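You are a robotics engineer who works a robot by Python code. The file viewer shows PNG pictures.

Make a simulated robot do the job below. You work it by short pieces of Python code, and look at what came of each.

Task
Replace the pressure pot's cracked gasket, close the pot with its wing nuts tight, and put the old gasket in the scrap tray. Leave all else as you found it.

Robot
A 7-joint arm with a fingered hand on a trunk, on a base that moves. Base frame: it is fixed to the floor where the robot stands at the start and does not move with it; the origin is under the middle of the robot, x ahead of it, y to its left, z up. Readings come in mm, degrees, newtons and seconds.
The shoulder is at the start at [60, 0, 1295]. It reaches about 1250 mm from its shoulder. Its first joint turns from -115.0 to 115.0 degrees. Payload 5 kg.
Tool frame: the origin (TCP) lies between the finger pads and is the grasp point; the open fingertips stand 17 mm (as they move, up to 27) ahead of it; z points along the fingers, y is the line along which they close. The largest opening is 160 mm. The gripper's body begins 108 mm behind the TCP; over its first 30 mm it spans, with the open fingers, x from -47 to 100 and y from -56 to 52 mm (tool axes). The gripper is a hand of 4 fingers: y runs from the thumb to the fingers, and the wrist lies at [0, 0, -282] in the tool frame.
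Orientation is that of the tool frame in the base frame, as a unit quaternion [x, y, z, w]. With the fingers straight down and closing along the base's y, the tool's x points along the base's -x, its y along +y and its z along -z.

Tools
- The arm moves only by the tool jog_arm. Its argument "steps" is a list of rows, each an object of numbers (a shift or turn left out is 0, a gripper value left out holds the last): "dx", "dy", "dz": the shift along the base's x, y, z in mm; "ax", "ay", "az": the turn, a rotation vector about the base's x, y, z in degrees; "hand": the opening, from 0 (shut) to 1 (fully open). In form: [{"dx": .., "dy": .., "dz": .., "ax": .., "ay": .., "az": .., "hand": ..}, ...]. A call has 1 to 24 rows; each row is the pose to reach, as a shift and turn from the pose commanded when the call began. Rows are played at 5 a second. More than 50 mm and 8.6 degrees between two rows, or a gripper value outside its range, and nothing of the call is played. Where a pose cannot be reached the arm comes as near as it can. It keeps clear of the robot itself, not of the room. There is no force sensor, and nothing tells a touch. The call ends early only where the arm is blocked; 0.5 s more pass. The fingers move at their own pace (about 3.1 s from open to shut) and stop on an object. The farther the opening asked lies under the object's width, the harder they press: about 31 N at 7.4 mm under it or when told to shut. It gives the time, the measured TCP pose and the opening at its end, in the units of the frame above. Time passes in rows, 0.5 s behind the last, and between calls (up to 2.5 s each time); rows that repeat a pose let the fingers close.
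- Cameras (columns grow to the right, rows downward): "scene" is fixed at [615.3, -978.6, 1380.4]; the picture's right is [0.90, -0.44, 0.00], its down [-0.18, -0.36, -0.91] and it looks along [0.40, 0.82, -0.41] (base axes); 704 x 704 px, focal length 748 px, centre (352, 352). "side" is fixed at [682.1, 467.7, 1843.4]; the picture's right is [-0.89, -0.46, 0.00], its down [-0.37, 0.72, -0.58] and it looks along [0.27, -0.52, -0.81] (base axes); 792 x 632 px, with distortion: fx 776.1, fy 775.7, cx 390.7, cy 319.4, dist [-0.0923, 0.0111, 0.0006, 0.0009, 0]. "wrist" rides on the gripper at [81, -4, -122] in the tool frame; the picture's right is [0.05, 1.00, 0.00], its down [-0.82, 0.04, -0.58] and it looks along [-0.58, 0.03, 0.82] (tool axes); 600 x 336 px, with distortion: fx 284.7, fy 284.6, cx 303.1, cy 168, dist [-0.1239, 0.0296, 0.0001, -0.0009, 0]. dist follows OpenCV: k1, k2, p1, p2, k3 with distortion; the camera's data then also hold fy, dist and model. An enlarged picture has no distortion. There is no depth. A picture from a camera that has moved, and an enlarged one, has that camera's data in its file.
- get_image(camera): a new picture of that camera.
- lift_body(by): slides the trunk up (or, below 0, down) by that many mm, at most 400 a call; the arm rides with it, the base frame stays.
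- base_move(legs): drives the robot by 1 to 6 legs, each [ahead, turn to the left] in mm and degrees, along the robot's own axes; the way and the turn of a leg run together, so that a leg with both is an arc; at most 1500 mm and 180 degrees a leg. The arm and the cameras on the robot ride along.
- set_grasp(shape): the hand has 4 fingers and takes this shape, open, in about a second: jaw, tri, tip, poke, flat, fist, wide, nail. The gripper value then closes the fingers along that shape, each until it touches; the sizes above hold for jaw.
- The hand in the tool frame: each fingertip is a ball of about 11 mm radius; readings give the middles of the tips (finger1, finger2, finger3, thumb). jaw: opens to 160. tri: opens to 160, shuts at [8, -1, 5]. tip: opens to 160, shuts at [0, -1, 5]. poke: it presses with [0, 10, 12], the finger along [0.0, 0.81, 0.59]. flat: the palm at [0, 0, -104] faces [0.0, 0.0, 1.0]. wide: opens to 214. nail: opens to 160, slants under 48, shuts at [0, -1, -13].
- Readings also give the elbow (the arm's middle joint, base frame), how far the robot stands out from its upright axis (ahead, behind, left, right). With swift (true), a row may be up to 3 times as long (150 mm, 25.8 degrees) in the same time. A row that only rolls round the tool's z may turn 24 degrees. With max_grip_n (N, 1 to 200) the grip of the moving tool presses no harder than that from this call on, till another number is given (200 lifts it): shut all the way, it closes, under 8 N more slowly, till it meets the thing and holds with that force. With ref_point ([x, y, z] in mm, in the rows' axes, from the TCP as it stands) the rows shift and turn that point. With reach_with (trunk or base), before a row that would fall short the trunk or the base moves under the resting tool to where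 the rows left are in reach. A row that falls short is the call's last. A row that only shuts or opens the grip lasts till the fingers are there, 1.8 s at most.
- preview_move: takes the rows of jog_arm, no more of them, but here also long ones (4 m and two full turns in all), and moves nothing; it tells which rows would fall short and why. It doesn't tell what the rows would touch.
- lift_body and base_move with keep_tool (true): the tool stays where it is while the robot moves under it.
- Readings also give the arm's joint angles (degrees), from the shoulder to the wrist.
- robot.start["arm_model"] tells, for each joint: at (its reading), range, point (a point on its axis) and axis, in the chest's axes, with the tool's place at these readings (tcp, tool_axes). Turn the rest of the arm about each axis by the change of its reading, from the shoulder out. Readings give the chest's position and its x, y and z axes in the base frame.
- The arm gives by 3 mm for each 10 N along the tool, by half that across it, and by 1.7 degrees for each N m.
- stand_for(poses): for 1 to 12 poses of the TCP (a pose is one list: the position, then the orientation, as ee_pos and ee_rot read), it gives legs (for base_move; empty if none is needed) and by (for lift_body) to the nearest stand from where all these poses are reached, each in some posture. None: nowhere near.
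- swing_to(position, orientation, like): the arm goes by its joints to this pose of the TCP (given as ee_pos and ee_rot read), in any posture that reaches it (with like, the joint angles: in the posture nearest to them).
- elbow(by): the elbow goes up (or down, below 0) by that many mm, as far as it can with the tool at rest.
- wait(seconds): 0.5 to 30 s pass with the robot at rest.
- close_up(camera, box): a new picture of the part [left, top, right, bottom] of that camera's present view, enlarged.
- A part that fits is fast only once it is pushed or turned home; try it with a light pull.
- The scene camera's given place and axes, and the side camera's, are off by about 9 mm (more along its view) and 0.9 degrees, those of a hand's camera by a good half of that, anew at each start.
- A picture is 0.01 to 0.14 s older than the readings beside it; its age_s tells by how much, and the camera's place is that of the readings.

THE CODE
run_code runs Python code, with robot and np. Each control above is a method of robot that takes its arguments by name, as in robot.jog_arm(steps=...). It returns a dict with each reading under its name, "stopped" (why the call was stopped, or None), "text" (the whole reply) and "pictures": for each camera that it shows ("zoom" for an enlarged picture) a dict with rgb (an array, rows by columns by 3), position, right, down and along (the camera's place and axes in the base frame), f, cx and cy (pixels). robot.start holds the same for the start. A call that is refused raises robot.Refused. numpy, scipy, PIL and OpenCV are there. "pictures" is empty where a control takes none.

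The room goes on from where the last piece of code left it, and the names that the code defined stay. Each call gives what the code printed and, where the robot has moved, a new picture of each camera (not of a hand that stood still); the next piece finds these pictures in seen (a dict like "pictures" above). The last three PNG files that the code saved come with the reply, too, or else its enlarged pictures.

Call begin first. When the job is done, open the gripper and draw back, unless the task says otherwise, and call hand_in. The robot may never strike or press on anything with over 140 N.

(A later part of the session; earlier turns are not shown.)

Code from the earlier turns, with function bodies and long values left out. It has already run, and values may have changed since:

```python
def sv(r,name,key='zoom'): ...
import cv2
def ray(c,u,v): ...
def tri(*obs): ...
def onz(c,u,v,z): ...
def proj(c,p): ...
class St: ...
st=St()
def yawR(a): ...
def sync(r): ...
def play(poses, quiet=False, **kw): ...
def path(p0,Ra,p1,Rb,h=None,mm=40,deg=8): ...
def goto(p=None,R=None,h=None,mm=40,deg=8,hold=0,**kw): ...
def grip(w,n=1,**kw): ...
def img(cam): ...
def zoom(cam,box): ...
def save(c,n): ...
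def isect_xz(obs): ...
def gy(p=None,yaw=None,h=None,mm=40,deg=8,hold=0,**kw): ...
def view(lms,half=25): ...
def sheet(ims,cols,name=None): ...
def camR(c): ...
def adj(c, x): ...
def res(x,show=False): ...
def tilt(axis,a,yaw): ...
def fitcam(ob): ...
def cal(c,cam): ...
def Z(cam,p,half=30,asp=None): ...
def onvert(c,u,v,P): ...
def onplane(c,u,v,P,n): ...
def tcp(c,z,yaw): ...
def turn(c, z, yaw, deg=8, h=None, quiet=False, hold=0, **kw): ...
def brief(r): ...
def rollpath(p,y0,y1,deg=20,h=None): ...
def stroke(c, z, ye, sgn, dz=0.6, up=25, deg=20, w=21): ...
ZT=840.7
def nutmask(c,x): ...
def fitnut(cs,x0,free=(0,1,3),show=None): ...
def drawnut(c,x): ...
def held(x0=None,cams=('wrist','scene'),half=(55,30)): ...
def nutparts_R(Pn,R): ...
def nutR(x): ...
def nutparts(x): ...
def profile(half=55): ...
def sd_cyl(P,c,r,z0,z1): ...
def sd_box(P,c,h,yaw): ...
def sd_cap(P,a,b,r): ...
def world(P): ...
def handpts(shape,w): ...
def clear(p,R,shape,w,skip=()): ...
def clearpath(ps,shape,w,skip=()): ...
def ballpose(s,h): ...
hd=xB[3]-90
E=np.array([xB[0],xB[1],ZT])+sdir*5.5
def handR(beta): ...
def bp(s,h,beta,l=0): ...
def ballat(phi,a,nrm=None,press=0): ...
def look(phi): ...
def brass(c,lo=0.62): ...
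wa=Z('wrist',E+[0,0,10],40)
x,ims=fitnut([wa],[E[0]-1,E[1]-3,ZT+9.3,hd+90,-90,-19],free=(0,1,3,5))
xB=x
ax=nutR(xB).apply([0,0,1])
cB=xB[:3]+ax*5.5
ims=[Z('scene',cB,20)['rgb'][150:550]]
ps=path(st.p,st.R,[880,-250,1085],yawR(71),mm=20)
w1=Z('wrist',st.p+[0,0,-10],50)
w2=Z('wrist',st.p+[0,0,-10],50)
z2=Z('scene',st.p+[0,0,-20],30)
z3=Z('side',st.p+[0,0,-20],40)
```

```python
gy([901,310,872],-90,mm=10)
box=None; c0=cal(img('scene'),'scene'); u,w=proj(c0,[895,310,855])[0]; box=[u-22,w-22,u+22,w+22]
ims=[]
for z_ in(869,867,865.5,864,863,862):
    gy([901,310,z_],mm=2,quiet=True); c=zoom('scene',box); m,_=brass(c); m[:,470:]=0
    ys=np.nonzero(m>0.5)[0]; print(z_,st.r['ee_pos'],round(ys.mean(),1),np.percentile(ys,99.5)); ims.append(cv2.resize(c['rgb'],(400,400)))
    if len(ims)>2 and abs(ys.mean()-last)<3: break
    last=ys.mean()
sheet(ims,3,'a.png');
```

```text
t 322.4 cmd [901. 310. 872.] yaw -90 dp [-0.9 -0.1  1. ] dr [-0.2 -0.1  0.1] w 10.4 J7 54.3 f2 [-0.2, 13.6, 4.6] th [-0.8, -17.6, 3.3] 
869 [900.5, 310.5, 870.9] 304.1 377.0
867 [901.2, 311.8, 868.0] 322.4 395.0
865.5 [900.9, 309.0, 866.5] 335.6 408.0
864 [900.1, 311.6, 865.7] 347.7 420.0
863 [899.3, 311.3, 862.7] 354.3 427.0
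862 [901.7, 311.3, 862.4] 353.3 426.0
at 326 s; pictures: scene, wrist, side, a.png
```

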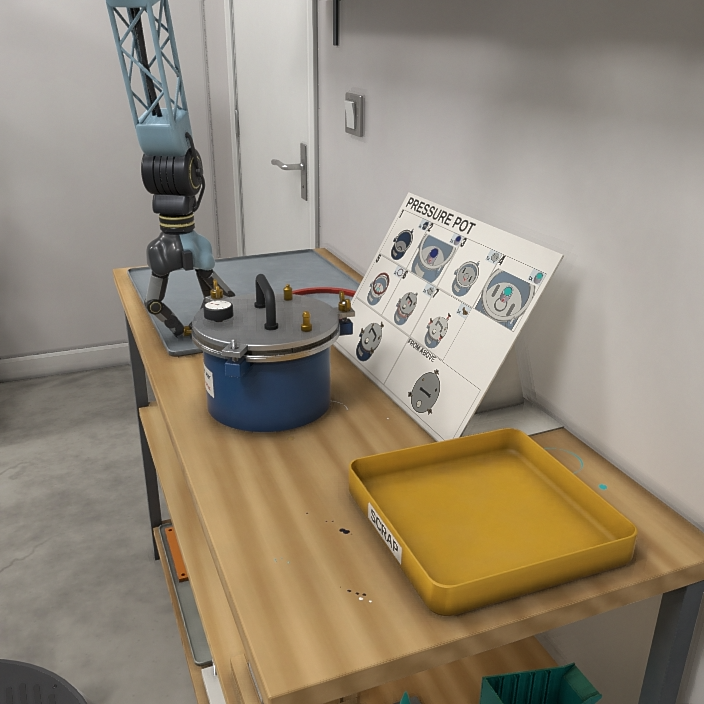

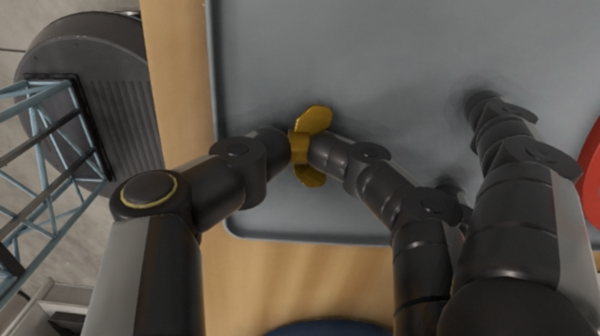

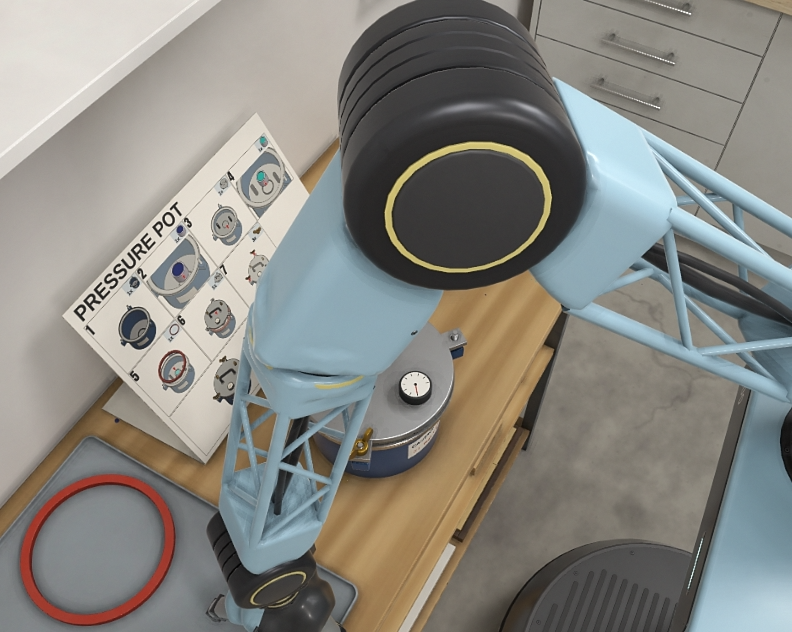

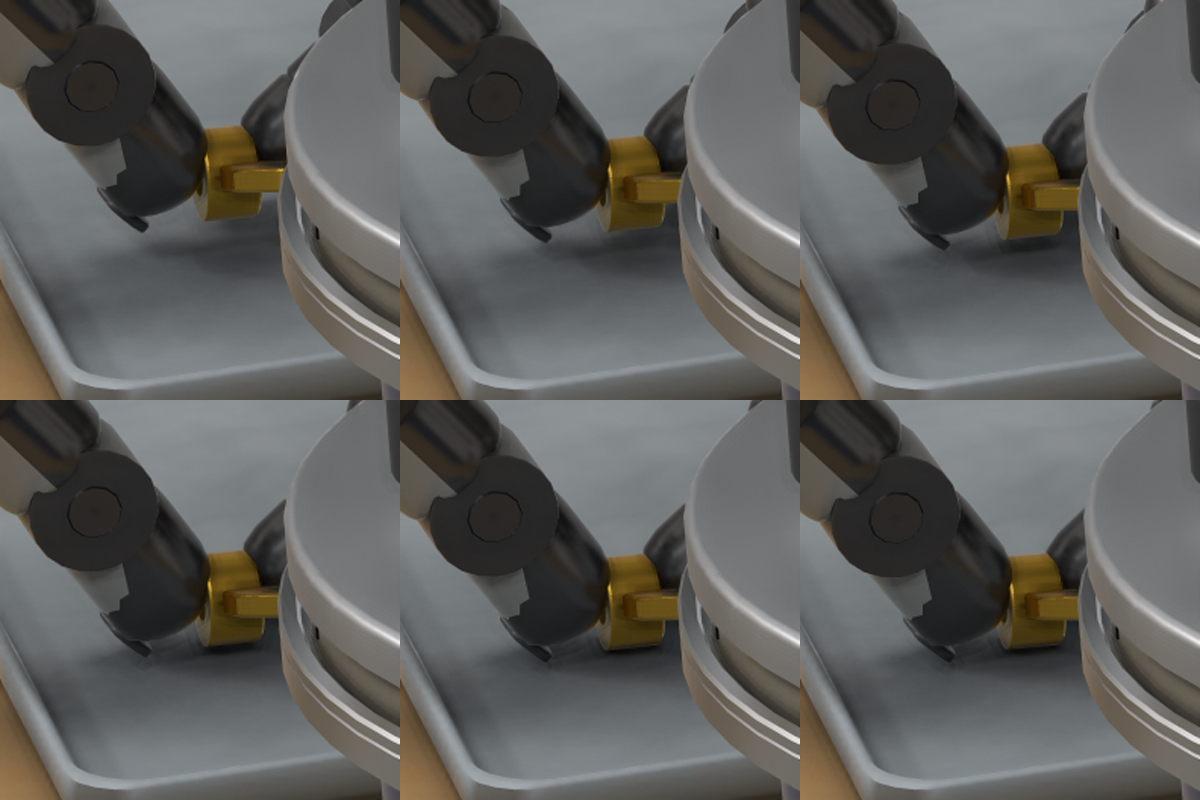

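```python
ZM=843.8
gy([901,310,863.3],mm=2)
grip(23,n=3)
gy(st.p+[0,0,35],mm=7)
grip(90,n=2)
wa=Z('wrist',[901,310,853],40)
x,ims=fitnut([wa],[895,310,ZM+9.3,-90,-90,0],free=(0,1,3,5)); print(x); xB=x
save(ims[0],'a.png'); save(drawnut(Z('scene',[895,310,855],25),x),'b.png')
```

```text
t 326.3 cmd [901.  310.  863.3] yaw -90 dp [0.  0.9 0.9] dr [-0.2 -0.   0.1] w 11.0 J7 54.4 f2 [-0.2, 13.6, 4.6] th [0.1, -15.8, 2.9] 
t 327.9 cmd [901.  310.  863.3] yaw -90 dp [0.  0.9 1. ] dr [-0.2 -0.   0.1] w 22.8 J7 54.4 f2 [0.4, 20.8, 5.7] th [0.1, -23.7, 4.0] 
t 329.3 cmd [901.  310.  898.3] yaw -90 dp [0.6 1.5 0.5] dr [-0.2 -0.   0.1] w 22.7 J7 54.2 f2 [0.4, 20.8, 5.7] th [0.1, -23.7, 4.0] 
t 331.1 cmd [901.  310.  898.3] yaw -90 dp [1.  1.6 0.3] dr [-0.2 -0.   0.1] w 89.3 J7 54.2 f2 [0.3, 55.0, 6.7] th [-0.3, -56.8, 3.5] 
[893.6  309.34 853.1  -90.9  -90.    -8.58]
at 331 s; pictures: scene, wrist, side, a.png, b.png
```

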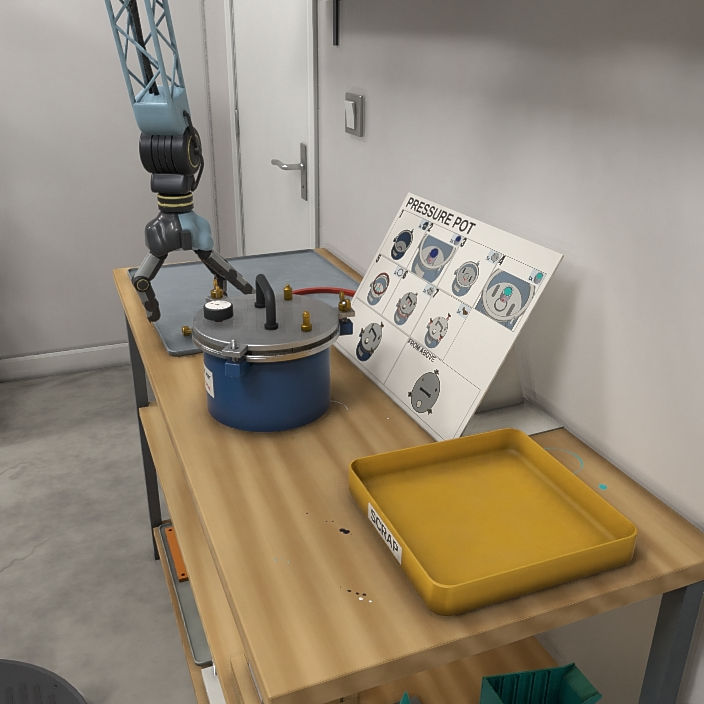

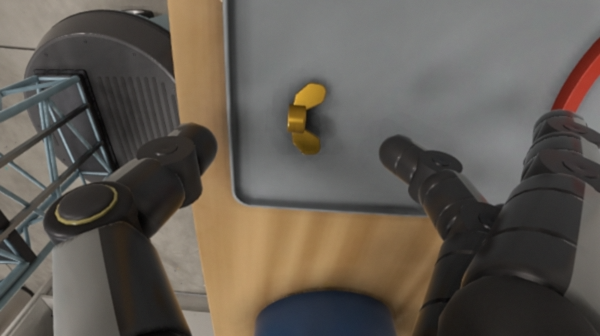

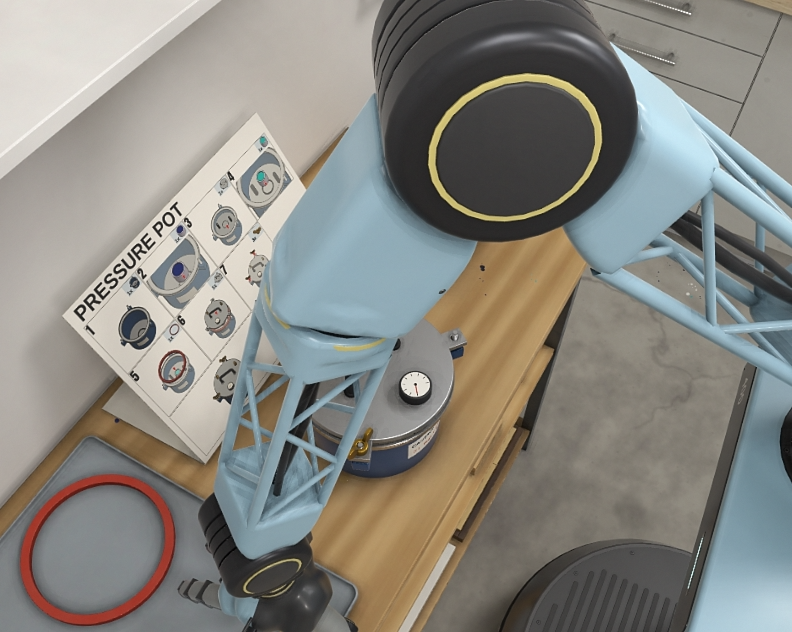

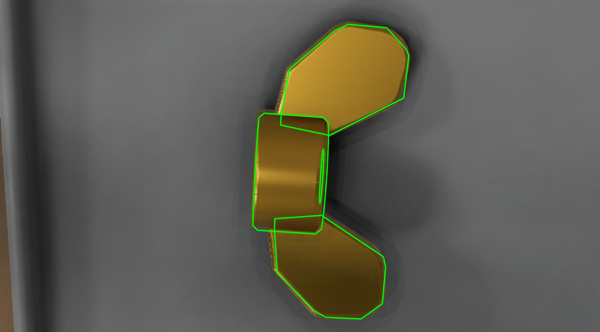

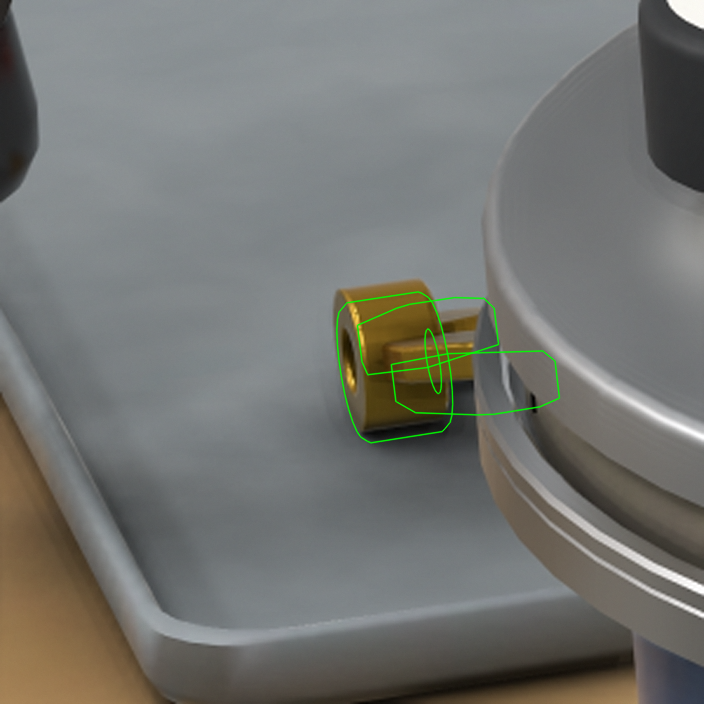

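```python
E=np.array([893.6,309.8,ZM]); sdir=np.array([-1.,0,0]); TH=np.array([0,55.2,6.4]); yawT=-90
def ballpose(s,h): return E+sdir*s+[0,0,h]-yawR(yawT).apply(TH)-[0.3,0.8,0.6]
gy(ballpose(-30,45),mm=15); gy(ballpose(-30,19.5),mm=8)
ims=[];ims2=[]
for s_,h in [(-21.3,19.7),(-17.5,21.3),(-13,22.6)]:
    gy(ballpose(s_,h),mm=2.5); ims.append(Z('scene',E+[0,0,12],25)['rgb'][100:600]); ims2.append(Z('wrist',E+[0,0,12],45)['rgb'])
sheet(ims,2,'a.png'); sheet(ims2,2,'b.png');
```

```text
t 332.1 cmd [868.1 309.  894.6] yaw -90 dp [0.8 1.5 0.7] dr [-0.2 -0.1  0.1] w 89.4 J7 56.3 f2 [0.3, 55.0, 6.7] th [-0.3, -56.8, 3.5] 
t 333.4 cmd [868.1 309.  869.1] yaw -90 dp [-0.5  0.2  0.3] dr [-0.2 -0.   0.1] w 89.4 J7 56.6 f2 [0.3, 55.0, 6.7] th [-0.3, -56.8, 3.5] 
t 334.7 cmd [859.4 309.  869.3] yaw -90 dp [0.2 1.5 0.7] dr [-0.2 -0.   0.1] w 89.4 J7 57.1 f2 [0.3, 55.0, 6.7] th [-0.3, -56.8, 3.5] 
t 335.4 cmd [855.6 309.  870.9] yaw -90 dp [ 0.5  2.7 -0.8] dr [-0.2 -0.   0.1] w 89.4 J7 57.4 f2 [0.3, 55.0, 6.7] th [-0.3, -56.8, 3.5] 
t 336.3 cmd [851.1 309.  872.2] yaw -90 dp [ 0.6  0.3 -0.2] dr [-0.2 -0.   0.1] w 89.5 J7 57.6 f2 [0.3, 55.0, 6.7] th [-0.3, -56.8, 3.5]
at 336 s; pictures: scene, wrist, side, a.png, b.png
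```

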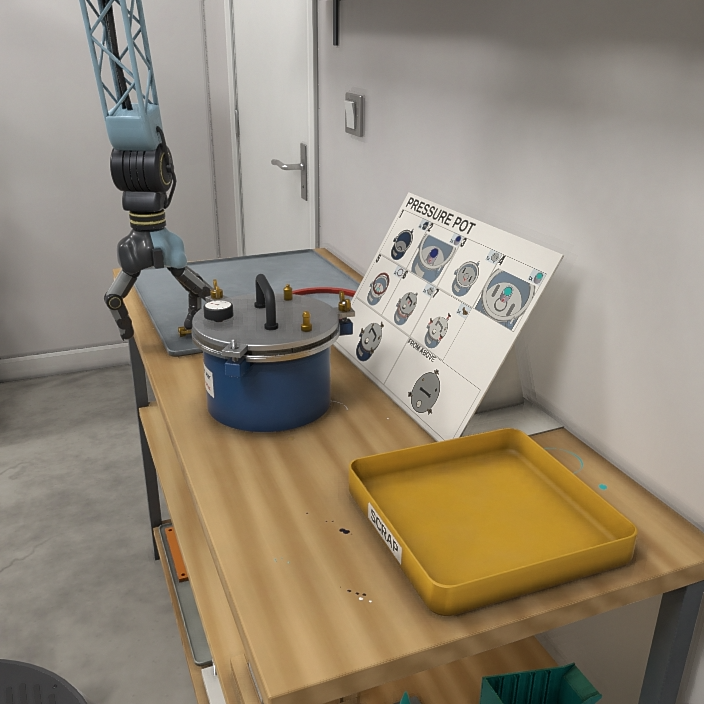

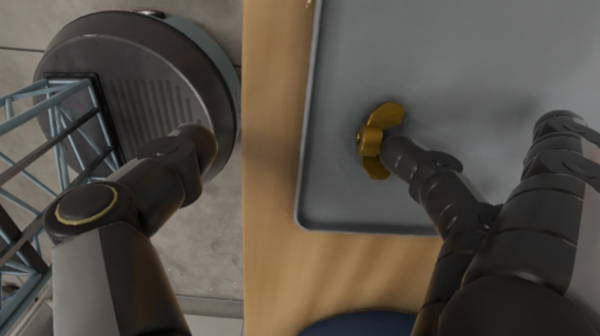

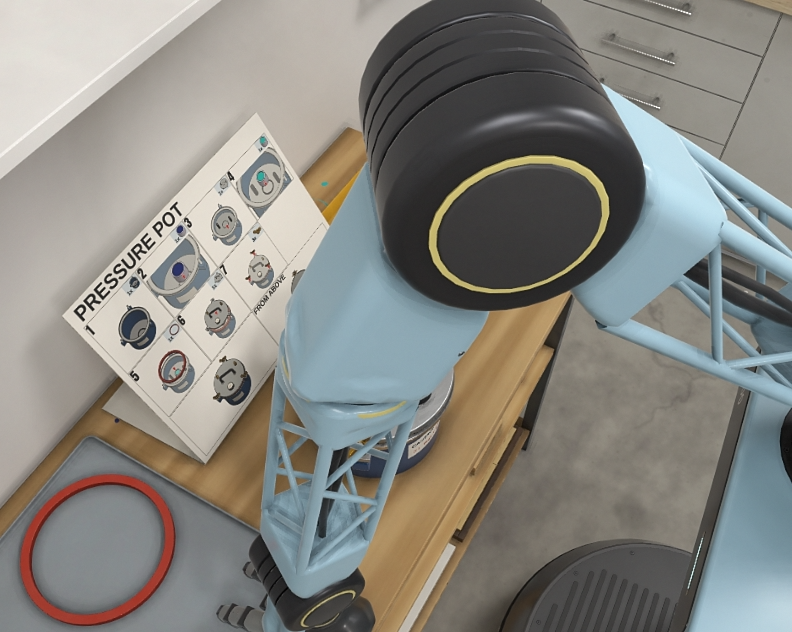

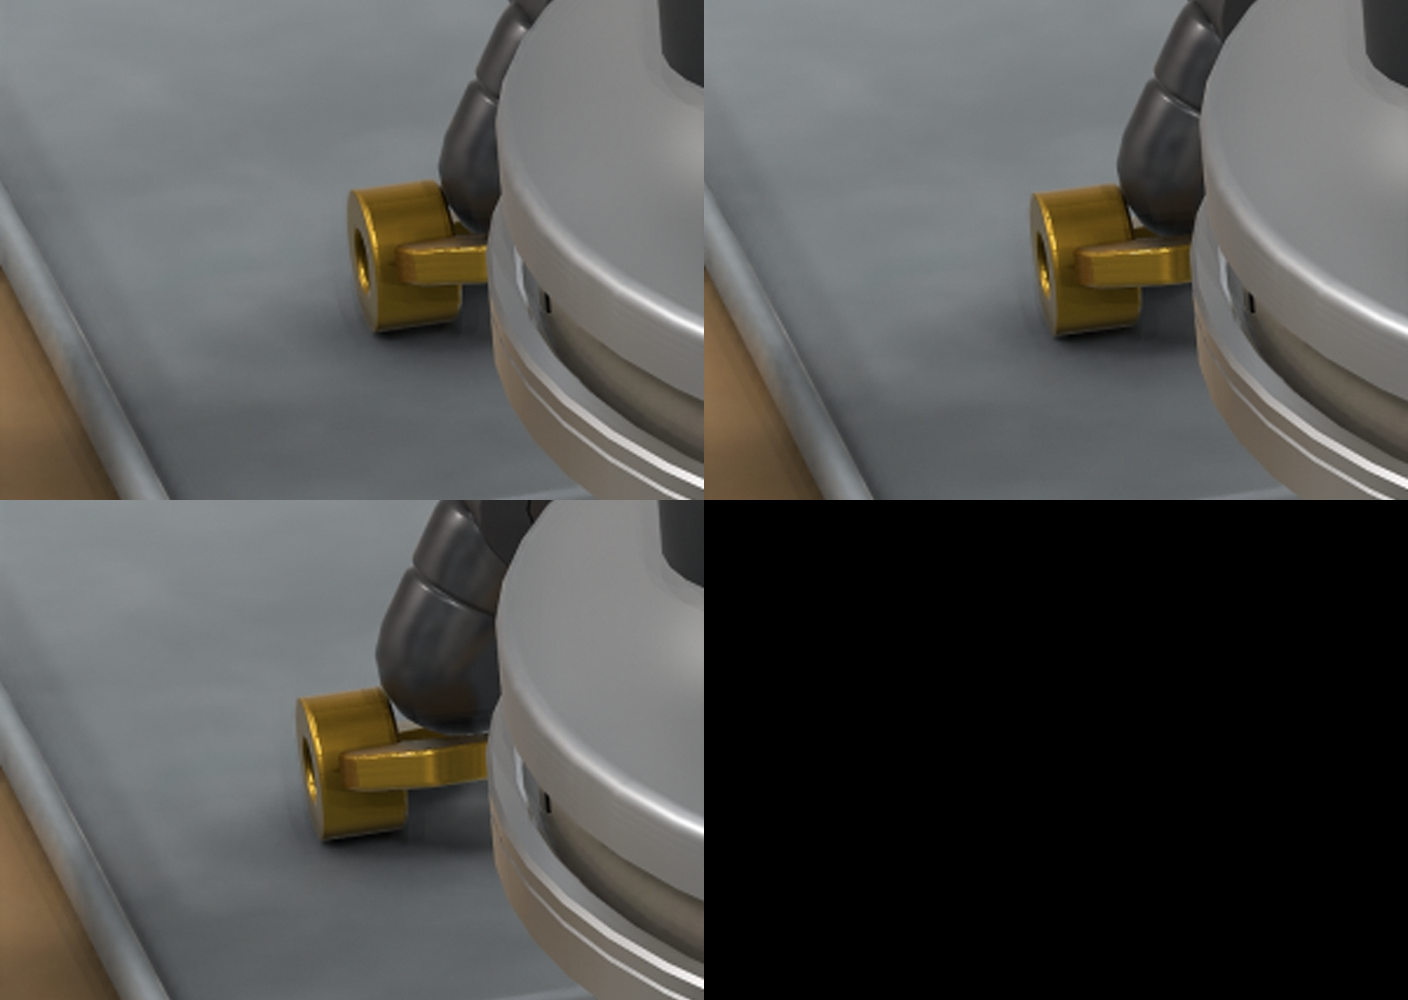

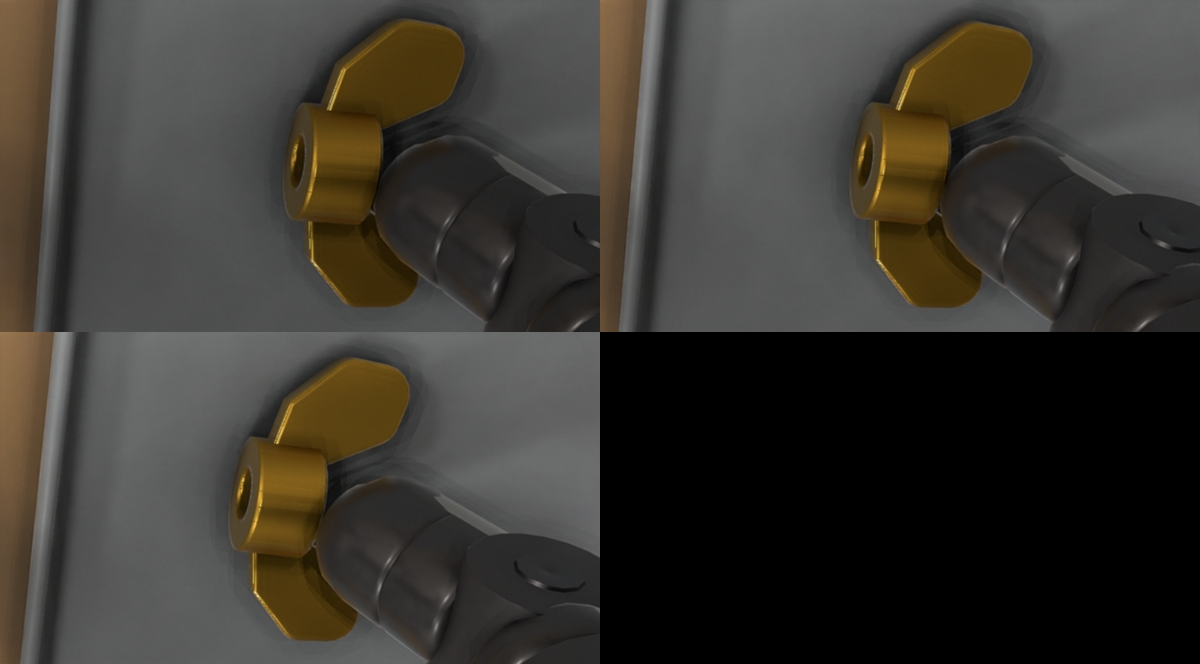

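```python
wz=Z('wrist',E+[-15,0,5],45); 
row=wz['rgb'][166].mean(1); print([(u,int(row[u])) for u in range(90,200,6)])
for u in (130,140,150,160): print(u,onz(wz,u,166,ZM+6.5),onz(wz,u,166,ZM))
save(wz,'a.png')
```

```text
[(90, 92), (96, 91), (102, 90), (108, 87), (114, 84), (120, 79), (126, 68), (132, 66), (138, 109), (144, 125), (150, 102), (156, 65), (162, 42), (168, 47), (174, 65), (180, 81), (186, 85), (192, 85), (198, 86)]
130 [851.07 310.09 850.3 ] [851.24 306.64 843.8 ]
140 [852.72 310.18 850.3 ] [852.95 306.74 843.8 ]
150 [854.36 310.26 850.3 ] [854.67 306.83 843.8 ]
160 [856.01 310.35 850.3 ] [856.39 306.92 843.8 ]
at 336 s; pictures: a.png
```

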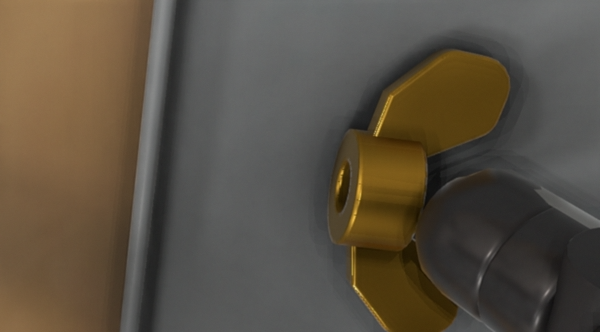

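```python
gy(ballpose(-15.5,19.5),mm=2)
E=np.array([856.5,309.6,ZM])
ims=[];ims2=[]
for s_,h,m_ in [(-22,19.3,4),(-19,20.5,1.5),(-16,22.7,1.5),(-13.5,24.2,1.5)]:
    gy(ballpose(s_,h),mm=m_); ims.append(Z('scene',E+[8,0,12],22)['rgb'][100:600]); ims2.append(Z('wrist',E+[8,0,12],45)['rgb'])
sheet(ims,2,'a.png'); sheet(ims2,2,'b.png');
```

```text
t 337.2 cmd [853.6 309.  869.1] yaw -90 dp [-0.1  0.4 -0.4] dr [-0.2 -0.   0.1] w 89.5 J7 57.4 f2 [0.3, 55.0, 6.7] th [-0.3, -56.8, 3.5] 
t 339.0 cmd [823.  308.8 868.9] yaw -90 dp [-0.4  0.5  0.8] dr [-0.2 -0.1  0.1] w 89.5 J7 59.2 f2 [0.3, 55.0, 6.7] th [-0.3, -56.8, 3.5] 
t 340.1 cmd [820.  308.8 870.1] yaw -90 dp [-0.9  0.7  0.6] dr [-0.2 -0.   0.1] w 90.7 J7 59.2 f2 [-0.3, 56.5, 6.5] th [-0.3, -56.8, 3.5] 
t 341.0 cmd [817.  308.8 872.3] yaw -90 dp [-0.2  1.4  0.6] dr [-0.2 -0.1  0.1] w 88.8 J7 59.4 f2 [0.0, 54.8, 5.8] th [-0.3, -56.8, 3.5] 
t 341.8 cmd [814.5 308.8 873.8] yaw -90 dp [-0.9  0.7  1.3] dr [-0.2 -0.   0.2] w 90.3 J7 59.5 f2 [-0.4, 56.3, 5.8] th [-0.3, -56.8, 3.5]
at 342 s; pictures: scene, wrist, side, a.png, b.png
```

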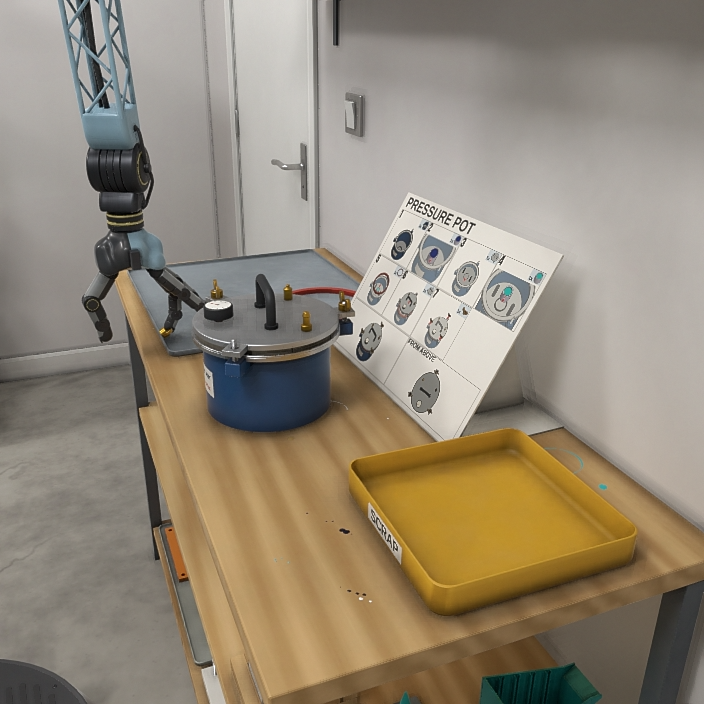

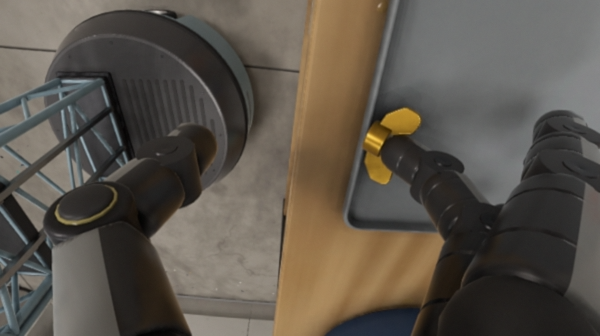

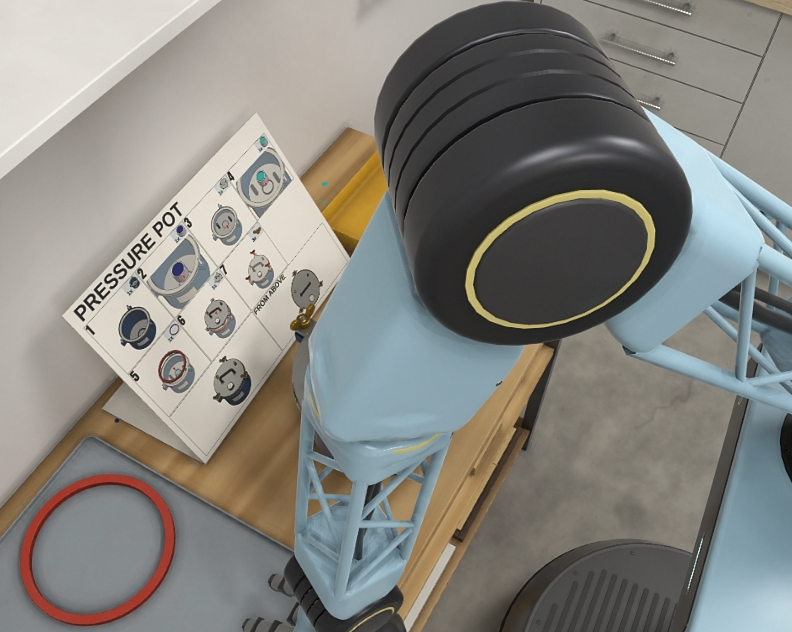

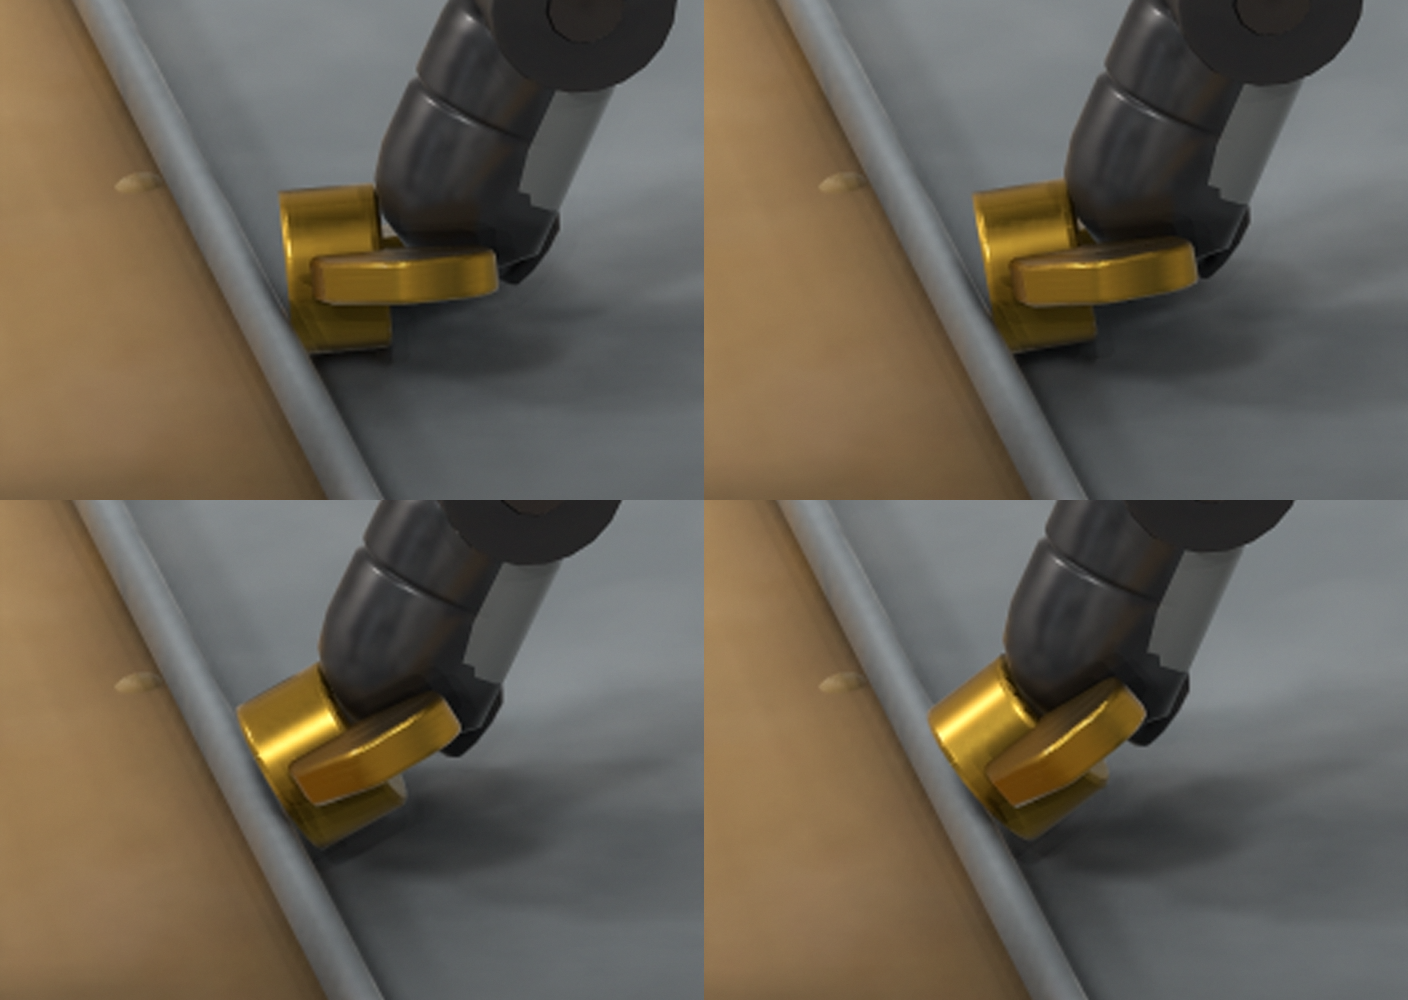

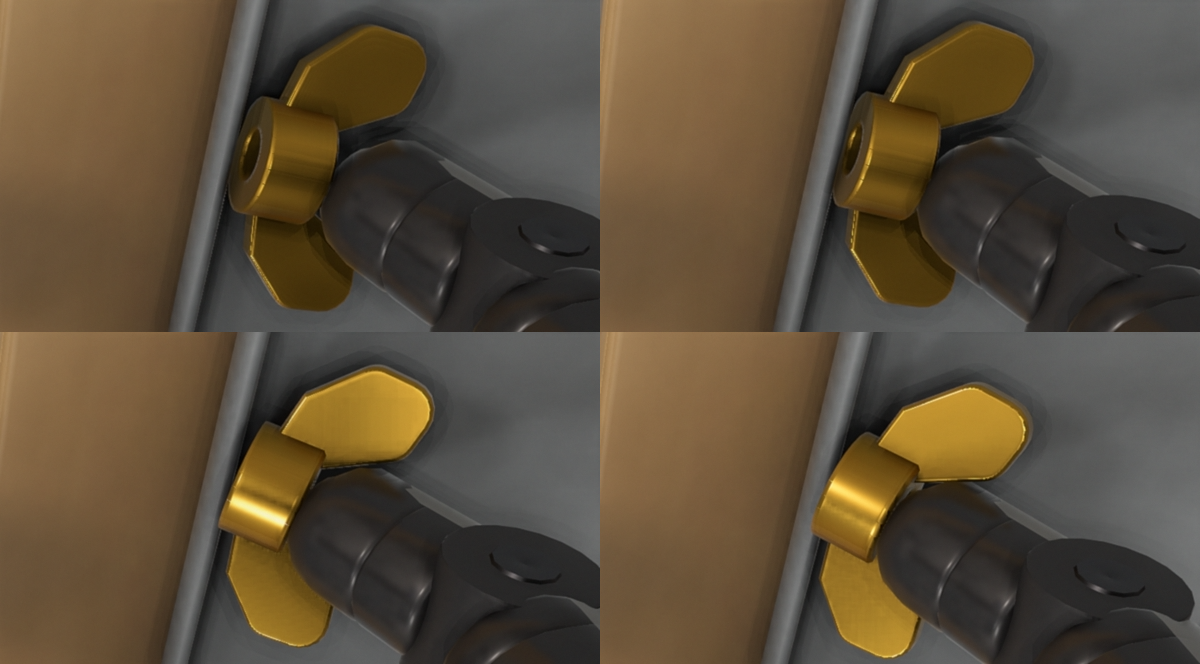

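```python
ims=[];ims2=[]
for s_,h,m_ in [(-11.3,25.2,1.5),(-9.2,25.5,1.5),(-7.5,25.2,1.5)]:
    gy(ballpose(s_,h),mm=m_); ims.append(Z('scene',E+[8,0,12],22)['rgb'][100:600]); ims2.append(Z('wrist',E+[8,0,12],45)['rgb'])
sheet(ims,2,'a.png'); sheet(ims2,2,'b.png');
```

```text
t 342.6 cmd [812.3 308.8 874.8] yaw -90 dp [-0.6  1.   1.6] dr [-0.2 -0.2  0.2] w 89.2 J7 59.7 f2 [-0.6, 54.8, 6.0] th [-0.3, -56.8, 3.5] 
t 343.4 cmd [810.2 308.8 875.1] yaw -90 dp [0.3 1.6 0.8] dr [-0.2 -0.2  0.2] w 91.1 J7 59.8 f2 [0.2, 55.6, 6.6] th [-0.3, -56.8, 3.5] 
t 344.3 cmd [808.5 308.8 874.8] yaw -90 dp [-0.1  1.4  2.1] dr [-0.1 -0.2  0.2] w 90.1 J7 59.9 f2 [0.0, 56.5, 6.5] th [-0.3, -56.8, 3.5]
at 344 s; pictures: scene, wrist, side, a.png, b.png
```

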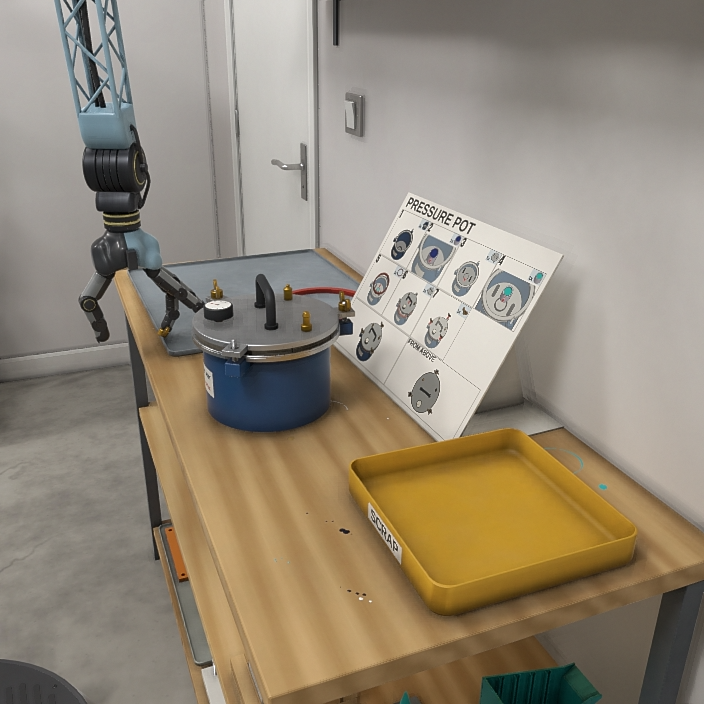

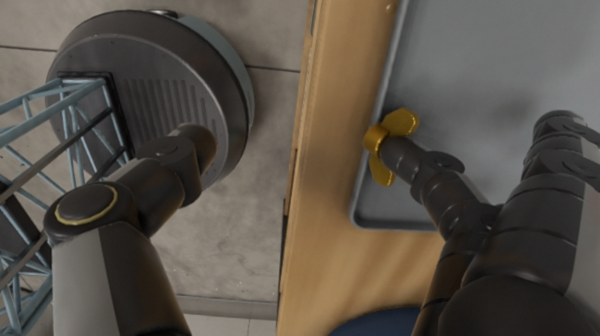

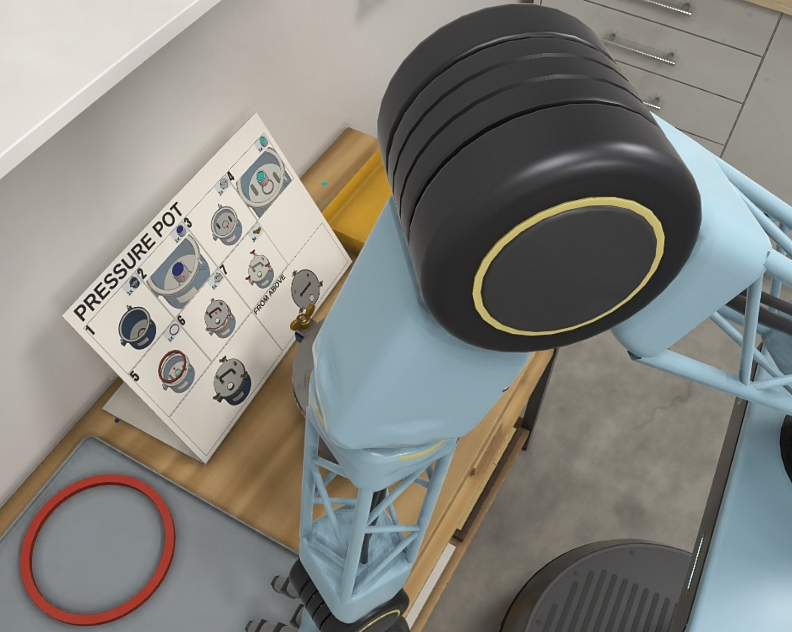

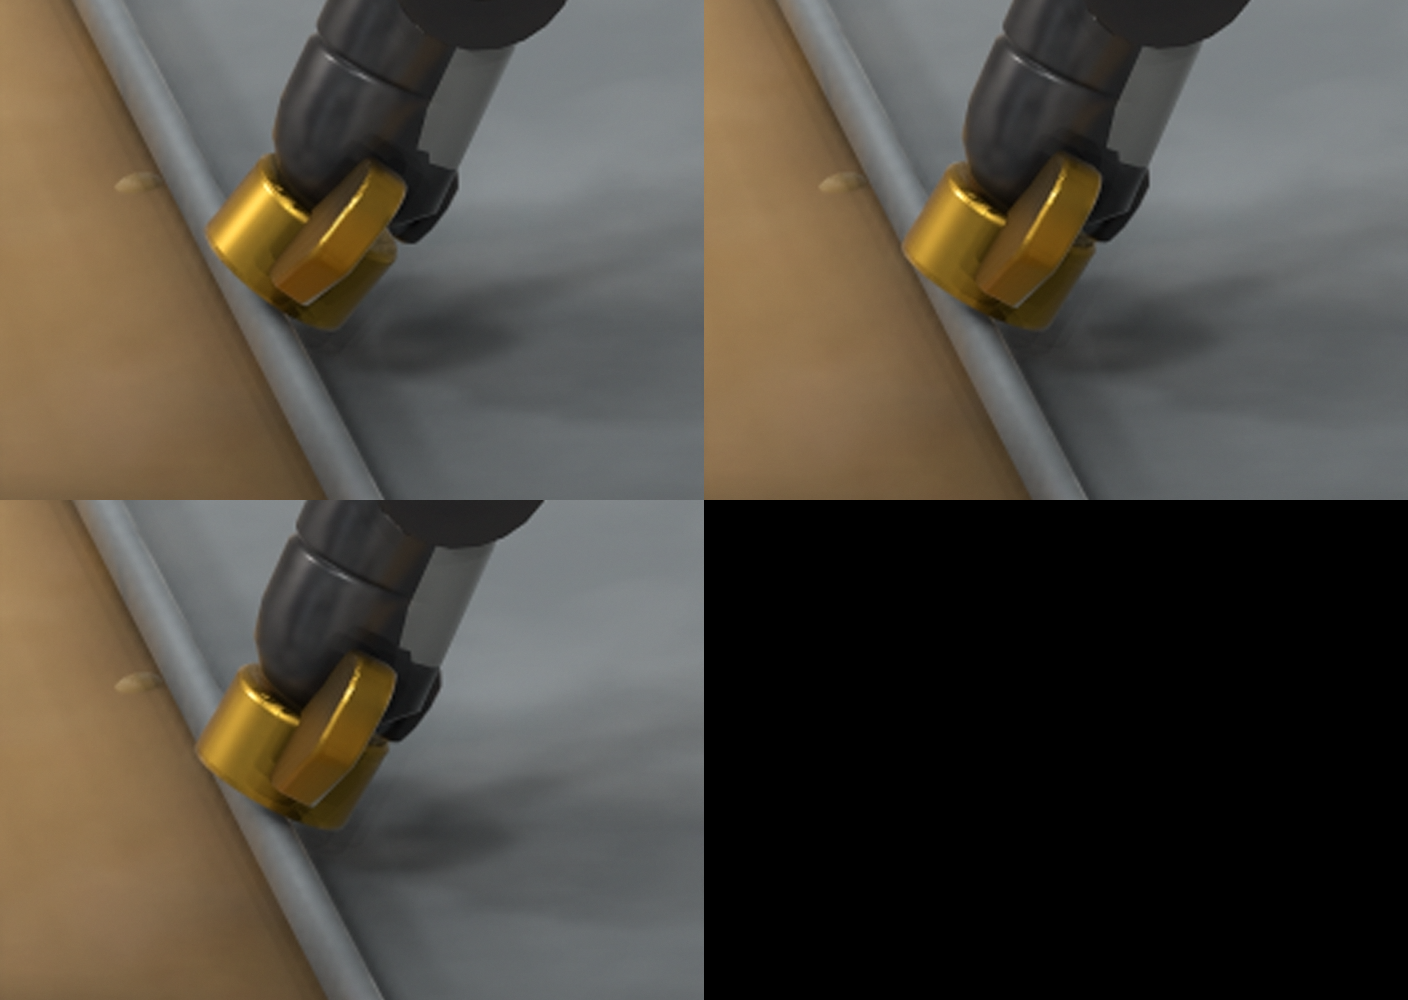

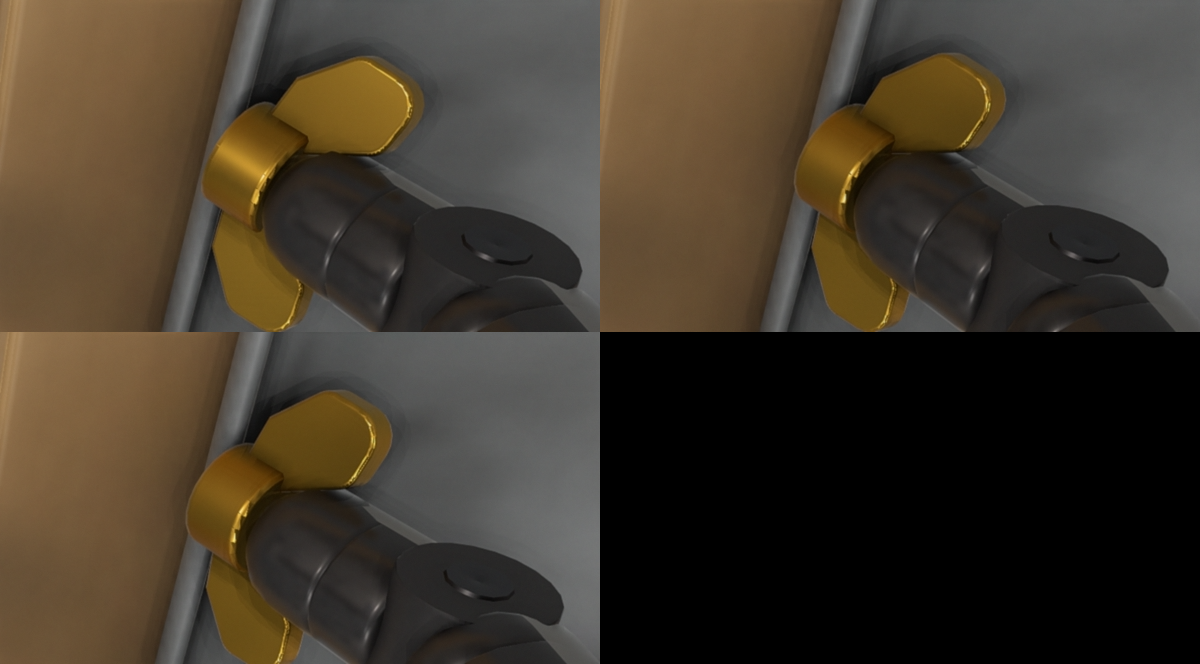

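```python
ims=[];ims2=[]
for s_,h,m_ in [(-9.5,24.2,1.2),(-11.5,23.2,1.2),(-13.5,22.3,1.2),(-15.5,21.7,1.2)]:
    gy(ballpose(s_,h),mm=m_); ims.append(Z('scene',E+[8,0,12],22)['rgb'][100:600]); ims2.append(Z('wrist',E+[8,0,12],45)['rgb'])
sheet(ims,2,'a.png'); sheet(ims2,2,'b.png');
```

```text
t 345.2 cmd [810.5 308.8 873.8] yaw -90 dp [0.8 0.1 0.8] dr [-0.1 -0.2  0.2] w 89.8 J7 59.8 f2 [0.0, 56.5, 6.5] th [-0.3, -56.8, 3.5] 
t 345.9 cmd [812.5 308.8 872.8] yaw -90 dp [-0.3  0.1  2.8] dr [-0.1 -0.2  0.2] w 89.3 J7 59.7 f2 [-0.2, 55.1, 6.6] th [-0.3, -56.8, 3.5] 
t 346.7 cmd [814.5 308.8 871.9] yaw -90 dp [-0.2  1.   0.3] dr [-0.2 -0.2  0.1] w 90.5 J7 59.5 f2 [0.9, 54.9, 7.3] th [-0.3, -56.8, 3.5] 
t 347.4 cmd [816.5 308.8 871.3] yaw -90 dp [-0.7  1.   0.3] dr [-0.1 -0.1  0.1] w 88.7 J7 59.3 f2 [-0.6, 55.5, 6.1] th [-0.3, -56.8, 3.5]
at 347 s; pictures: scene, wrist, side, a.png, b.png
```

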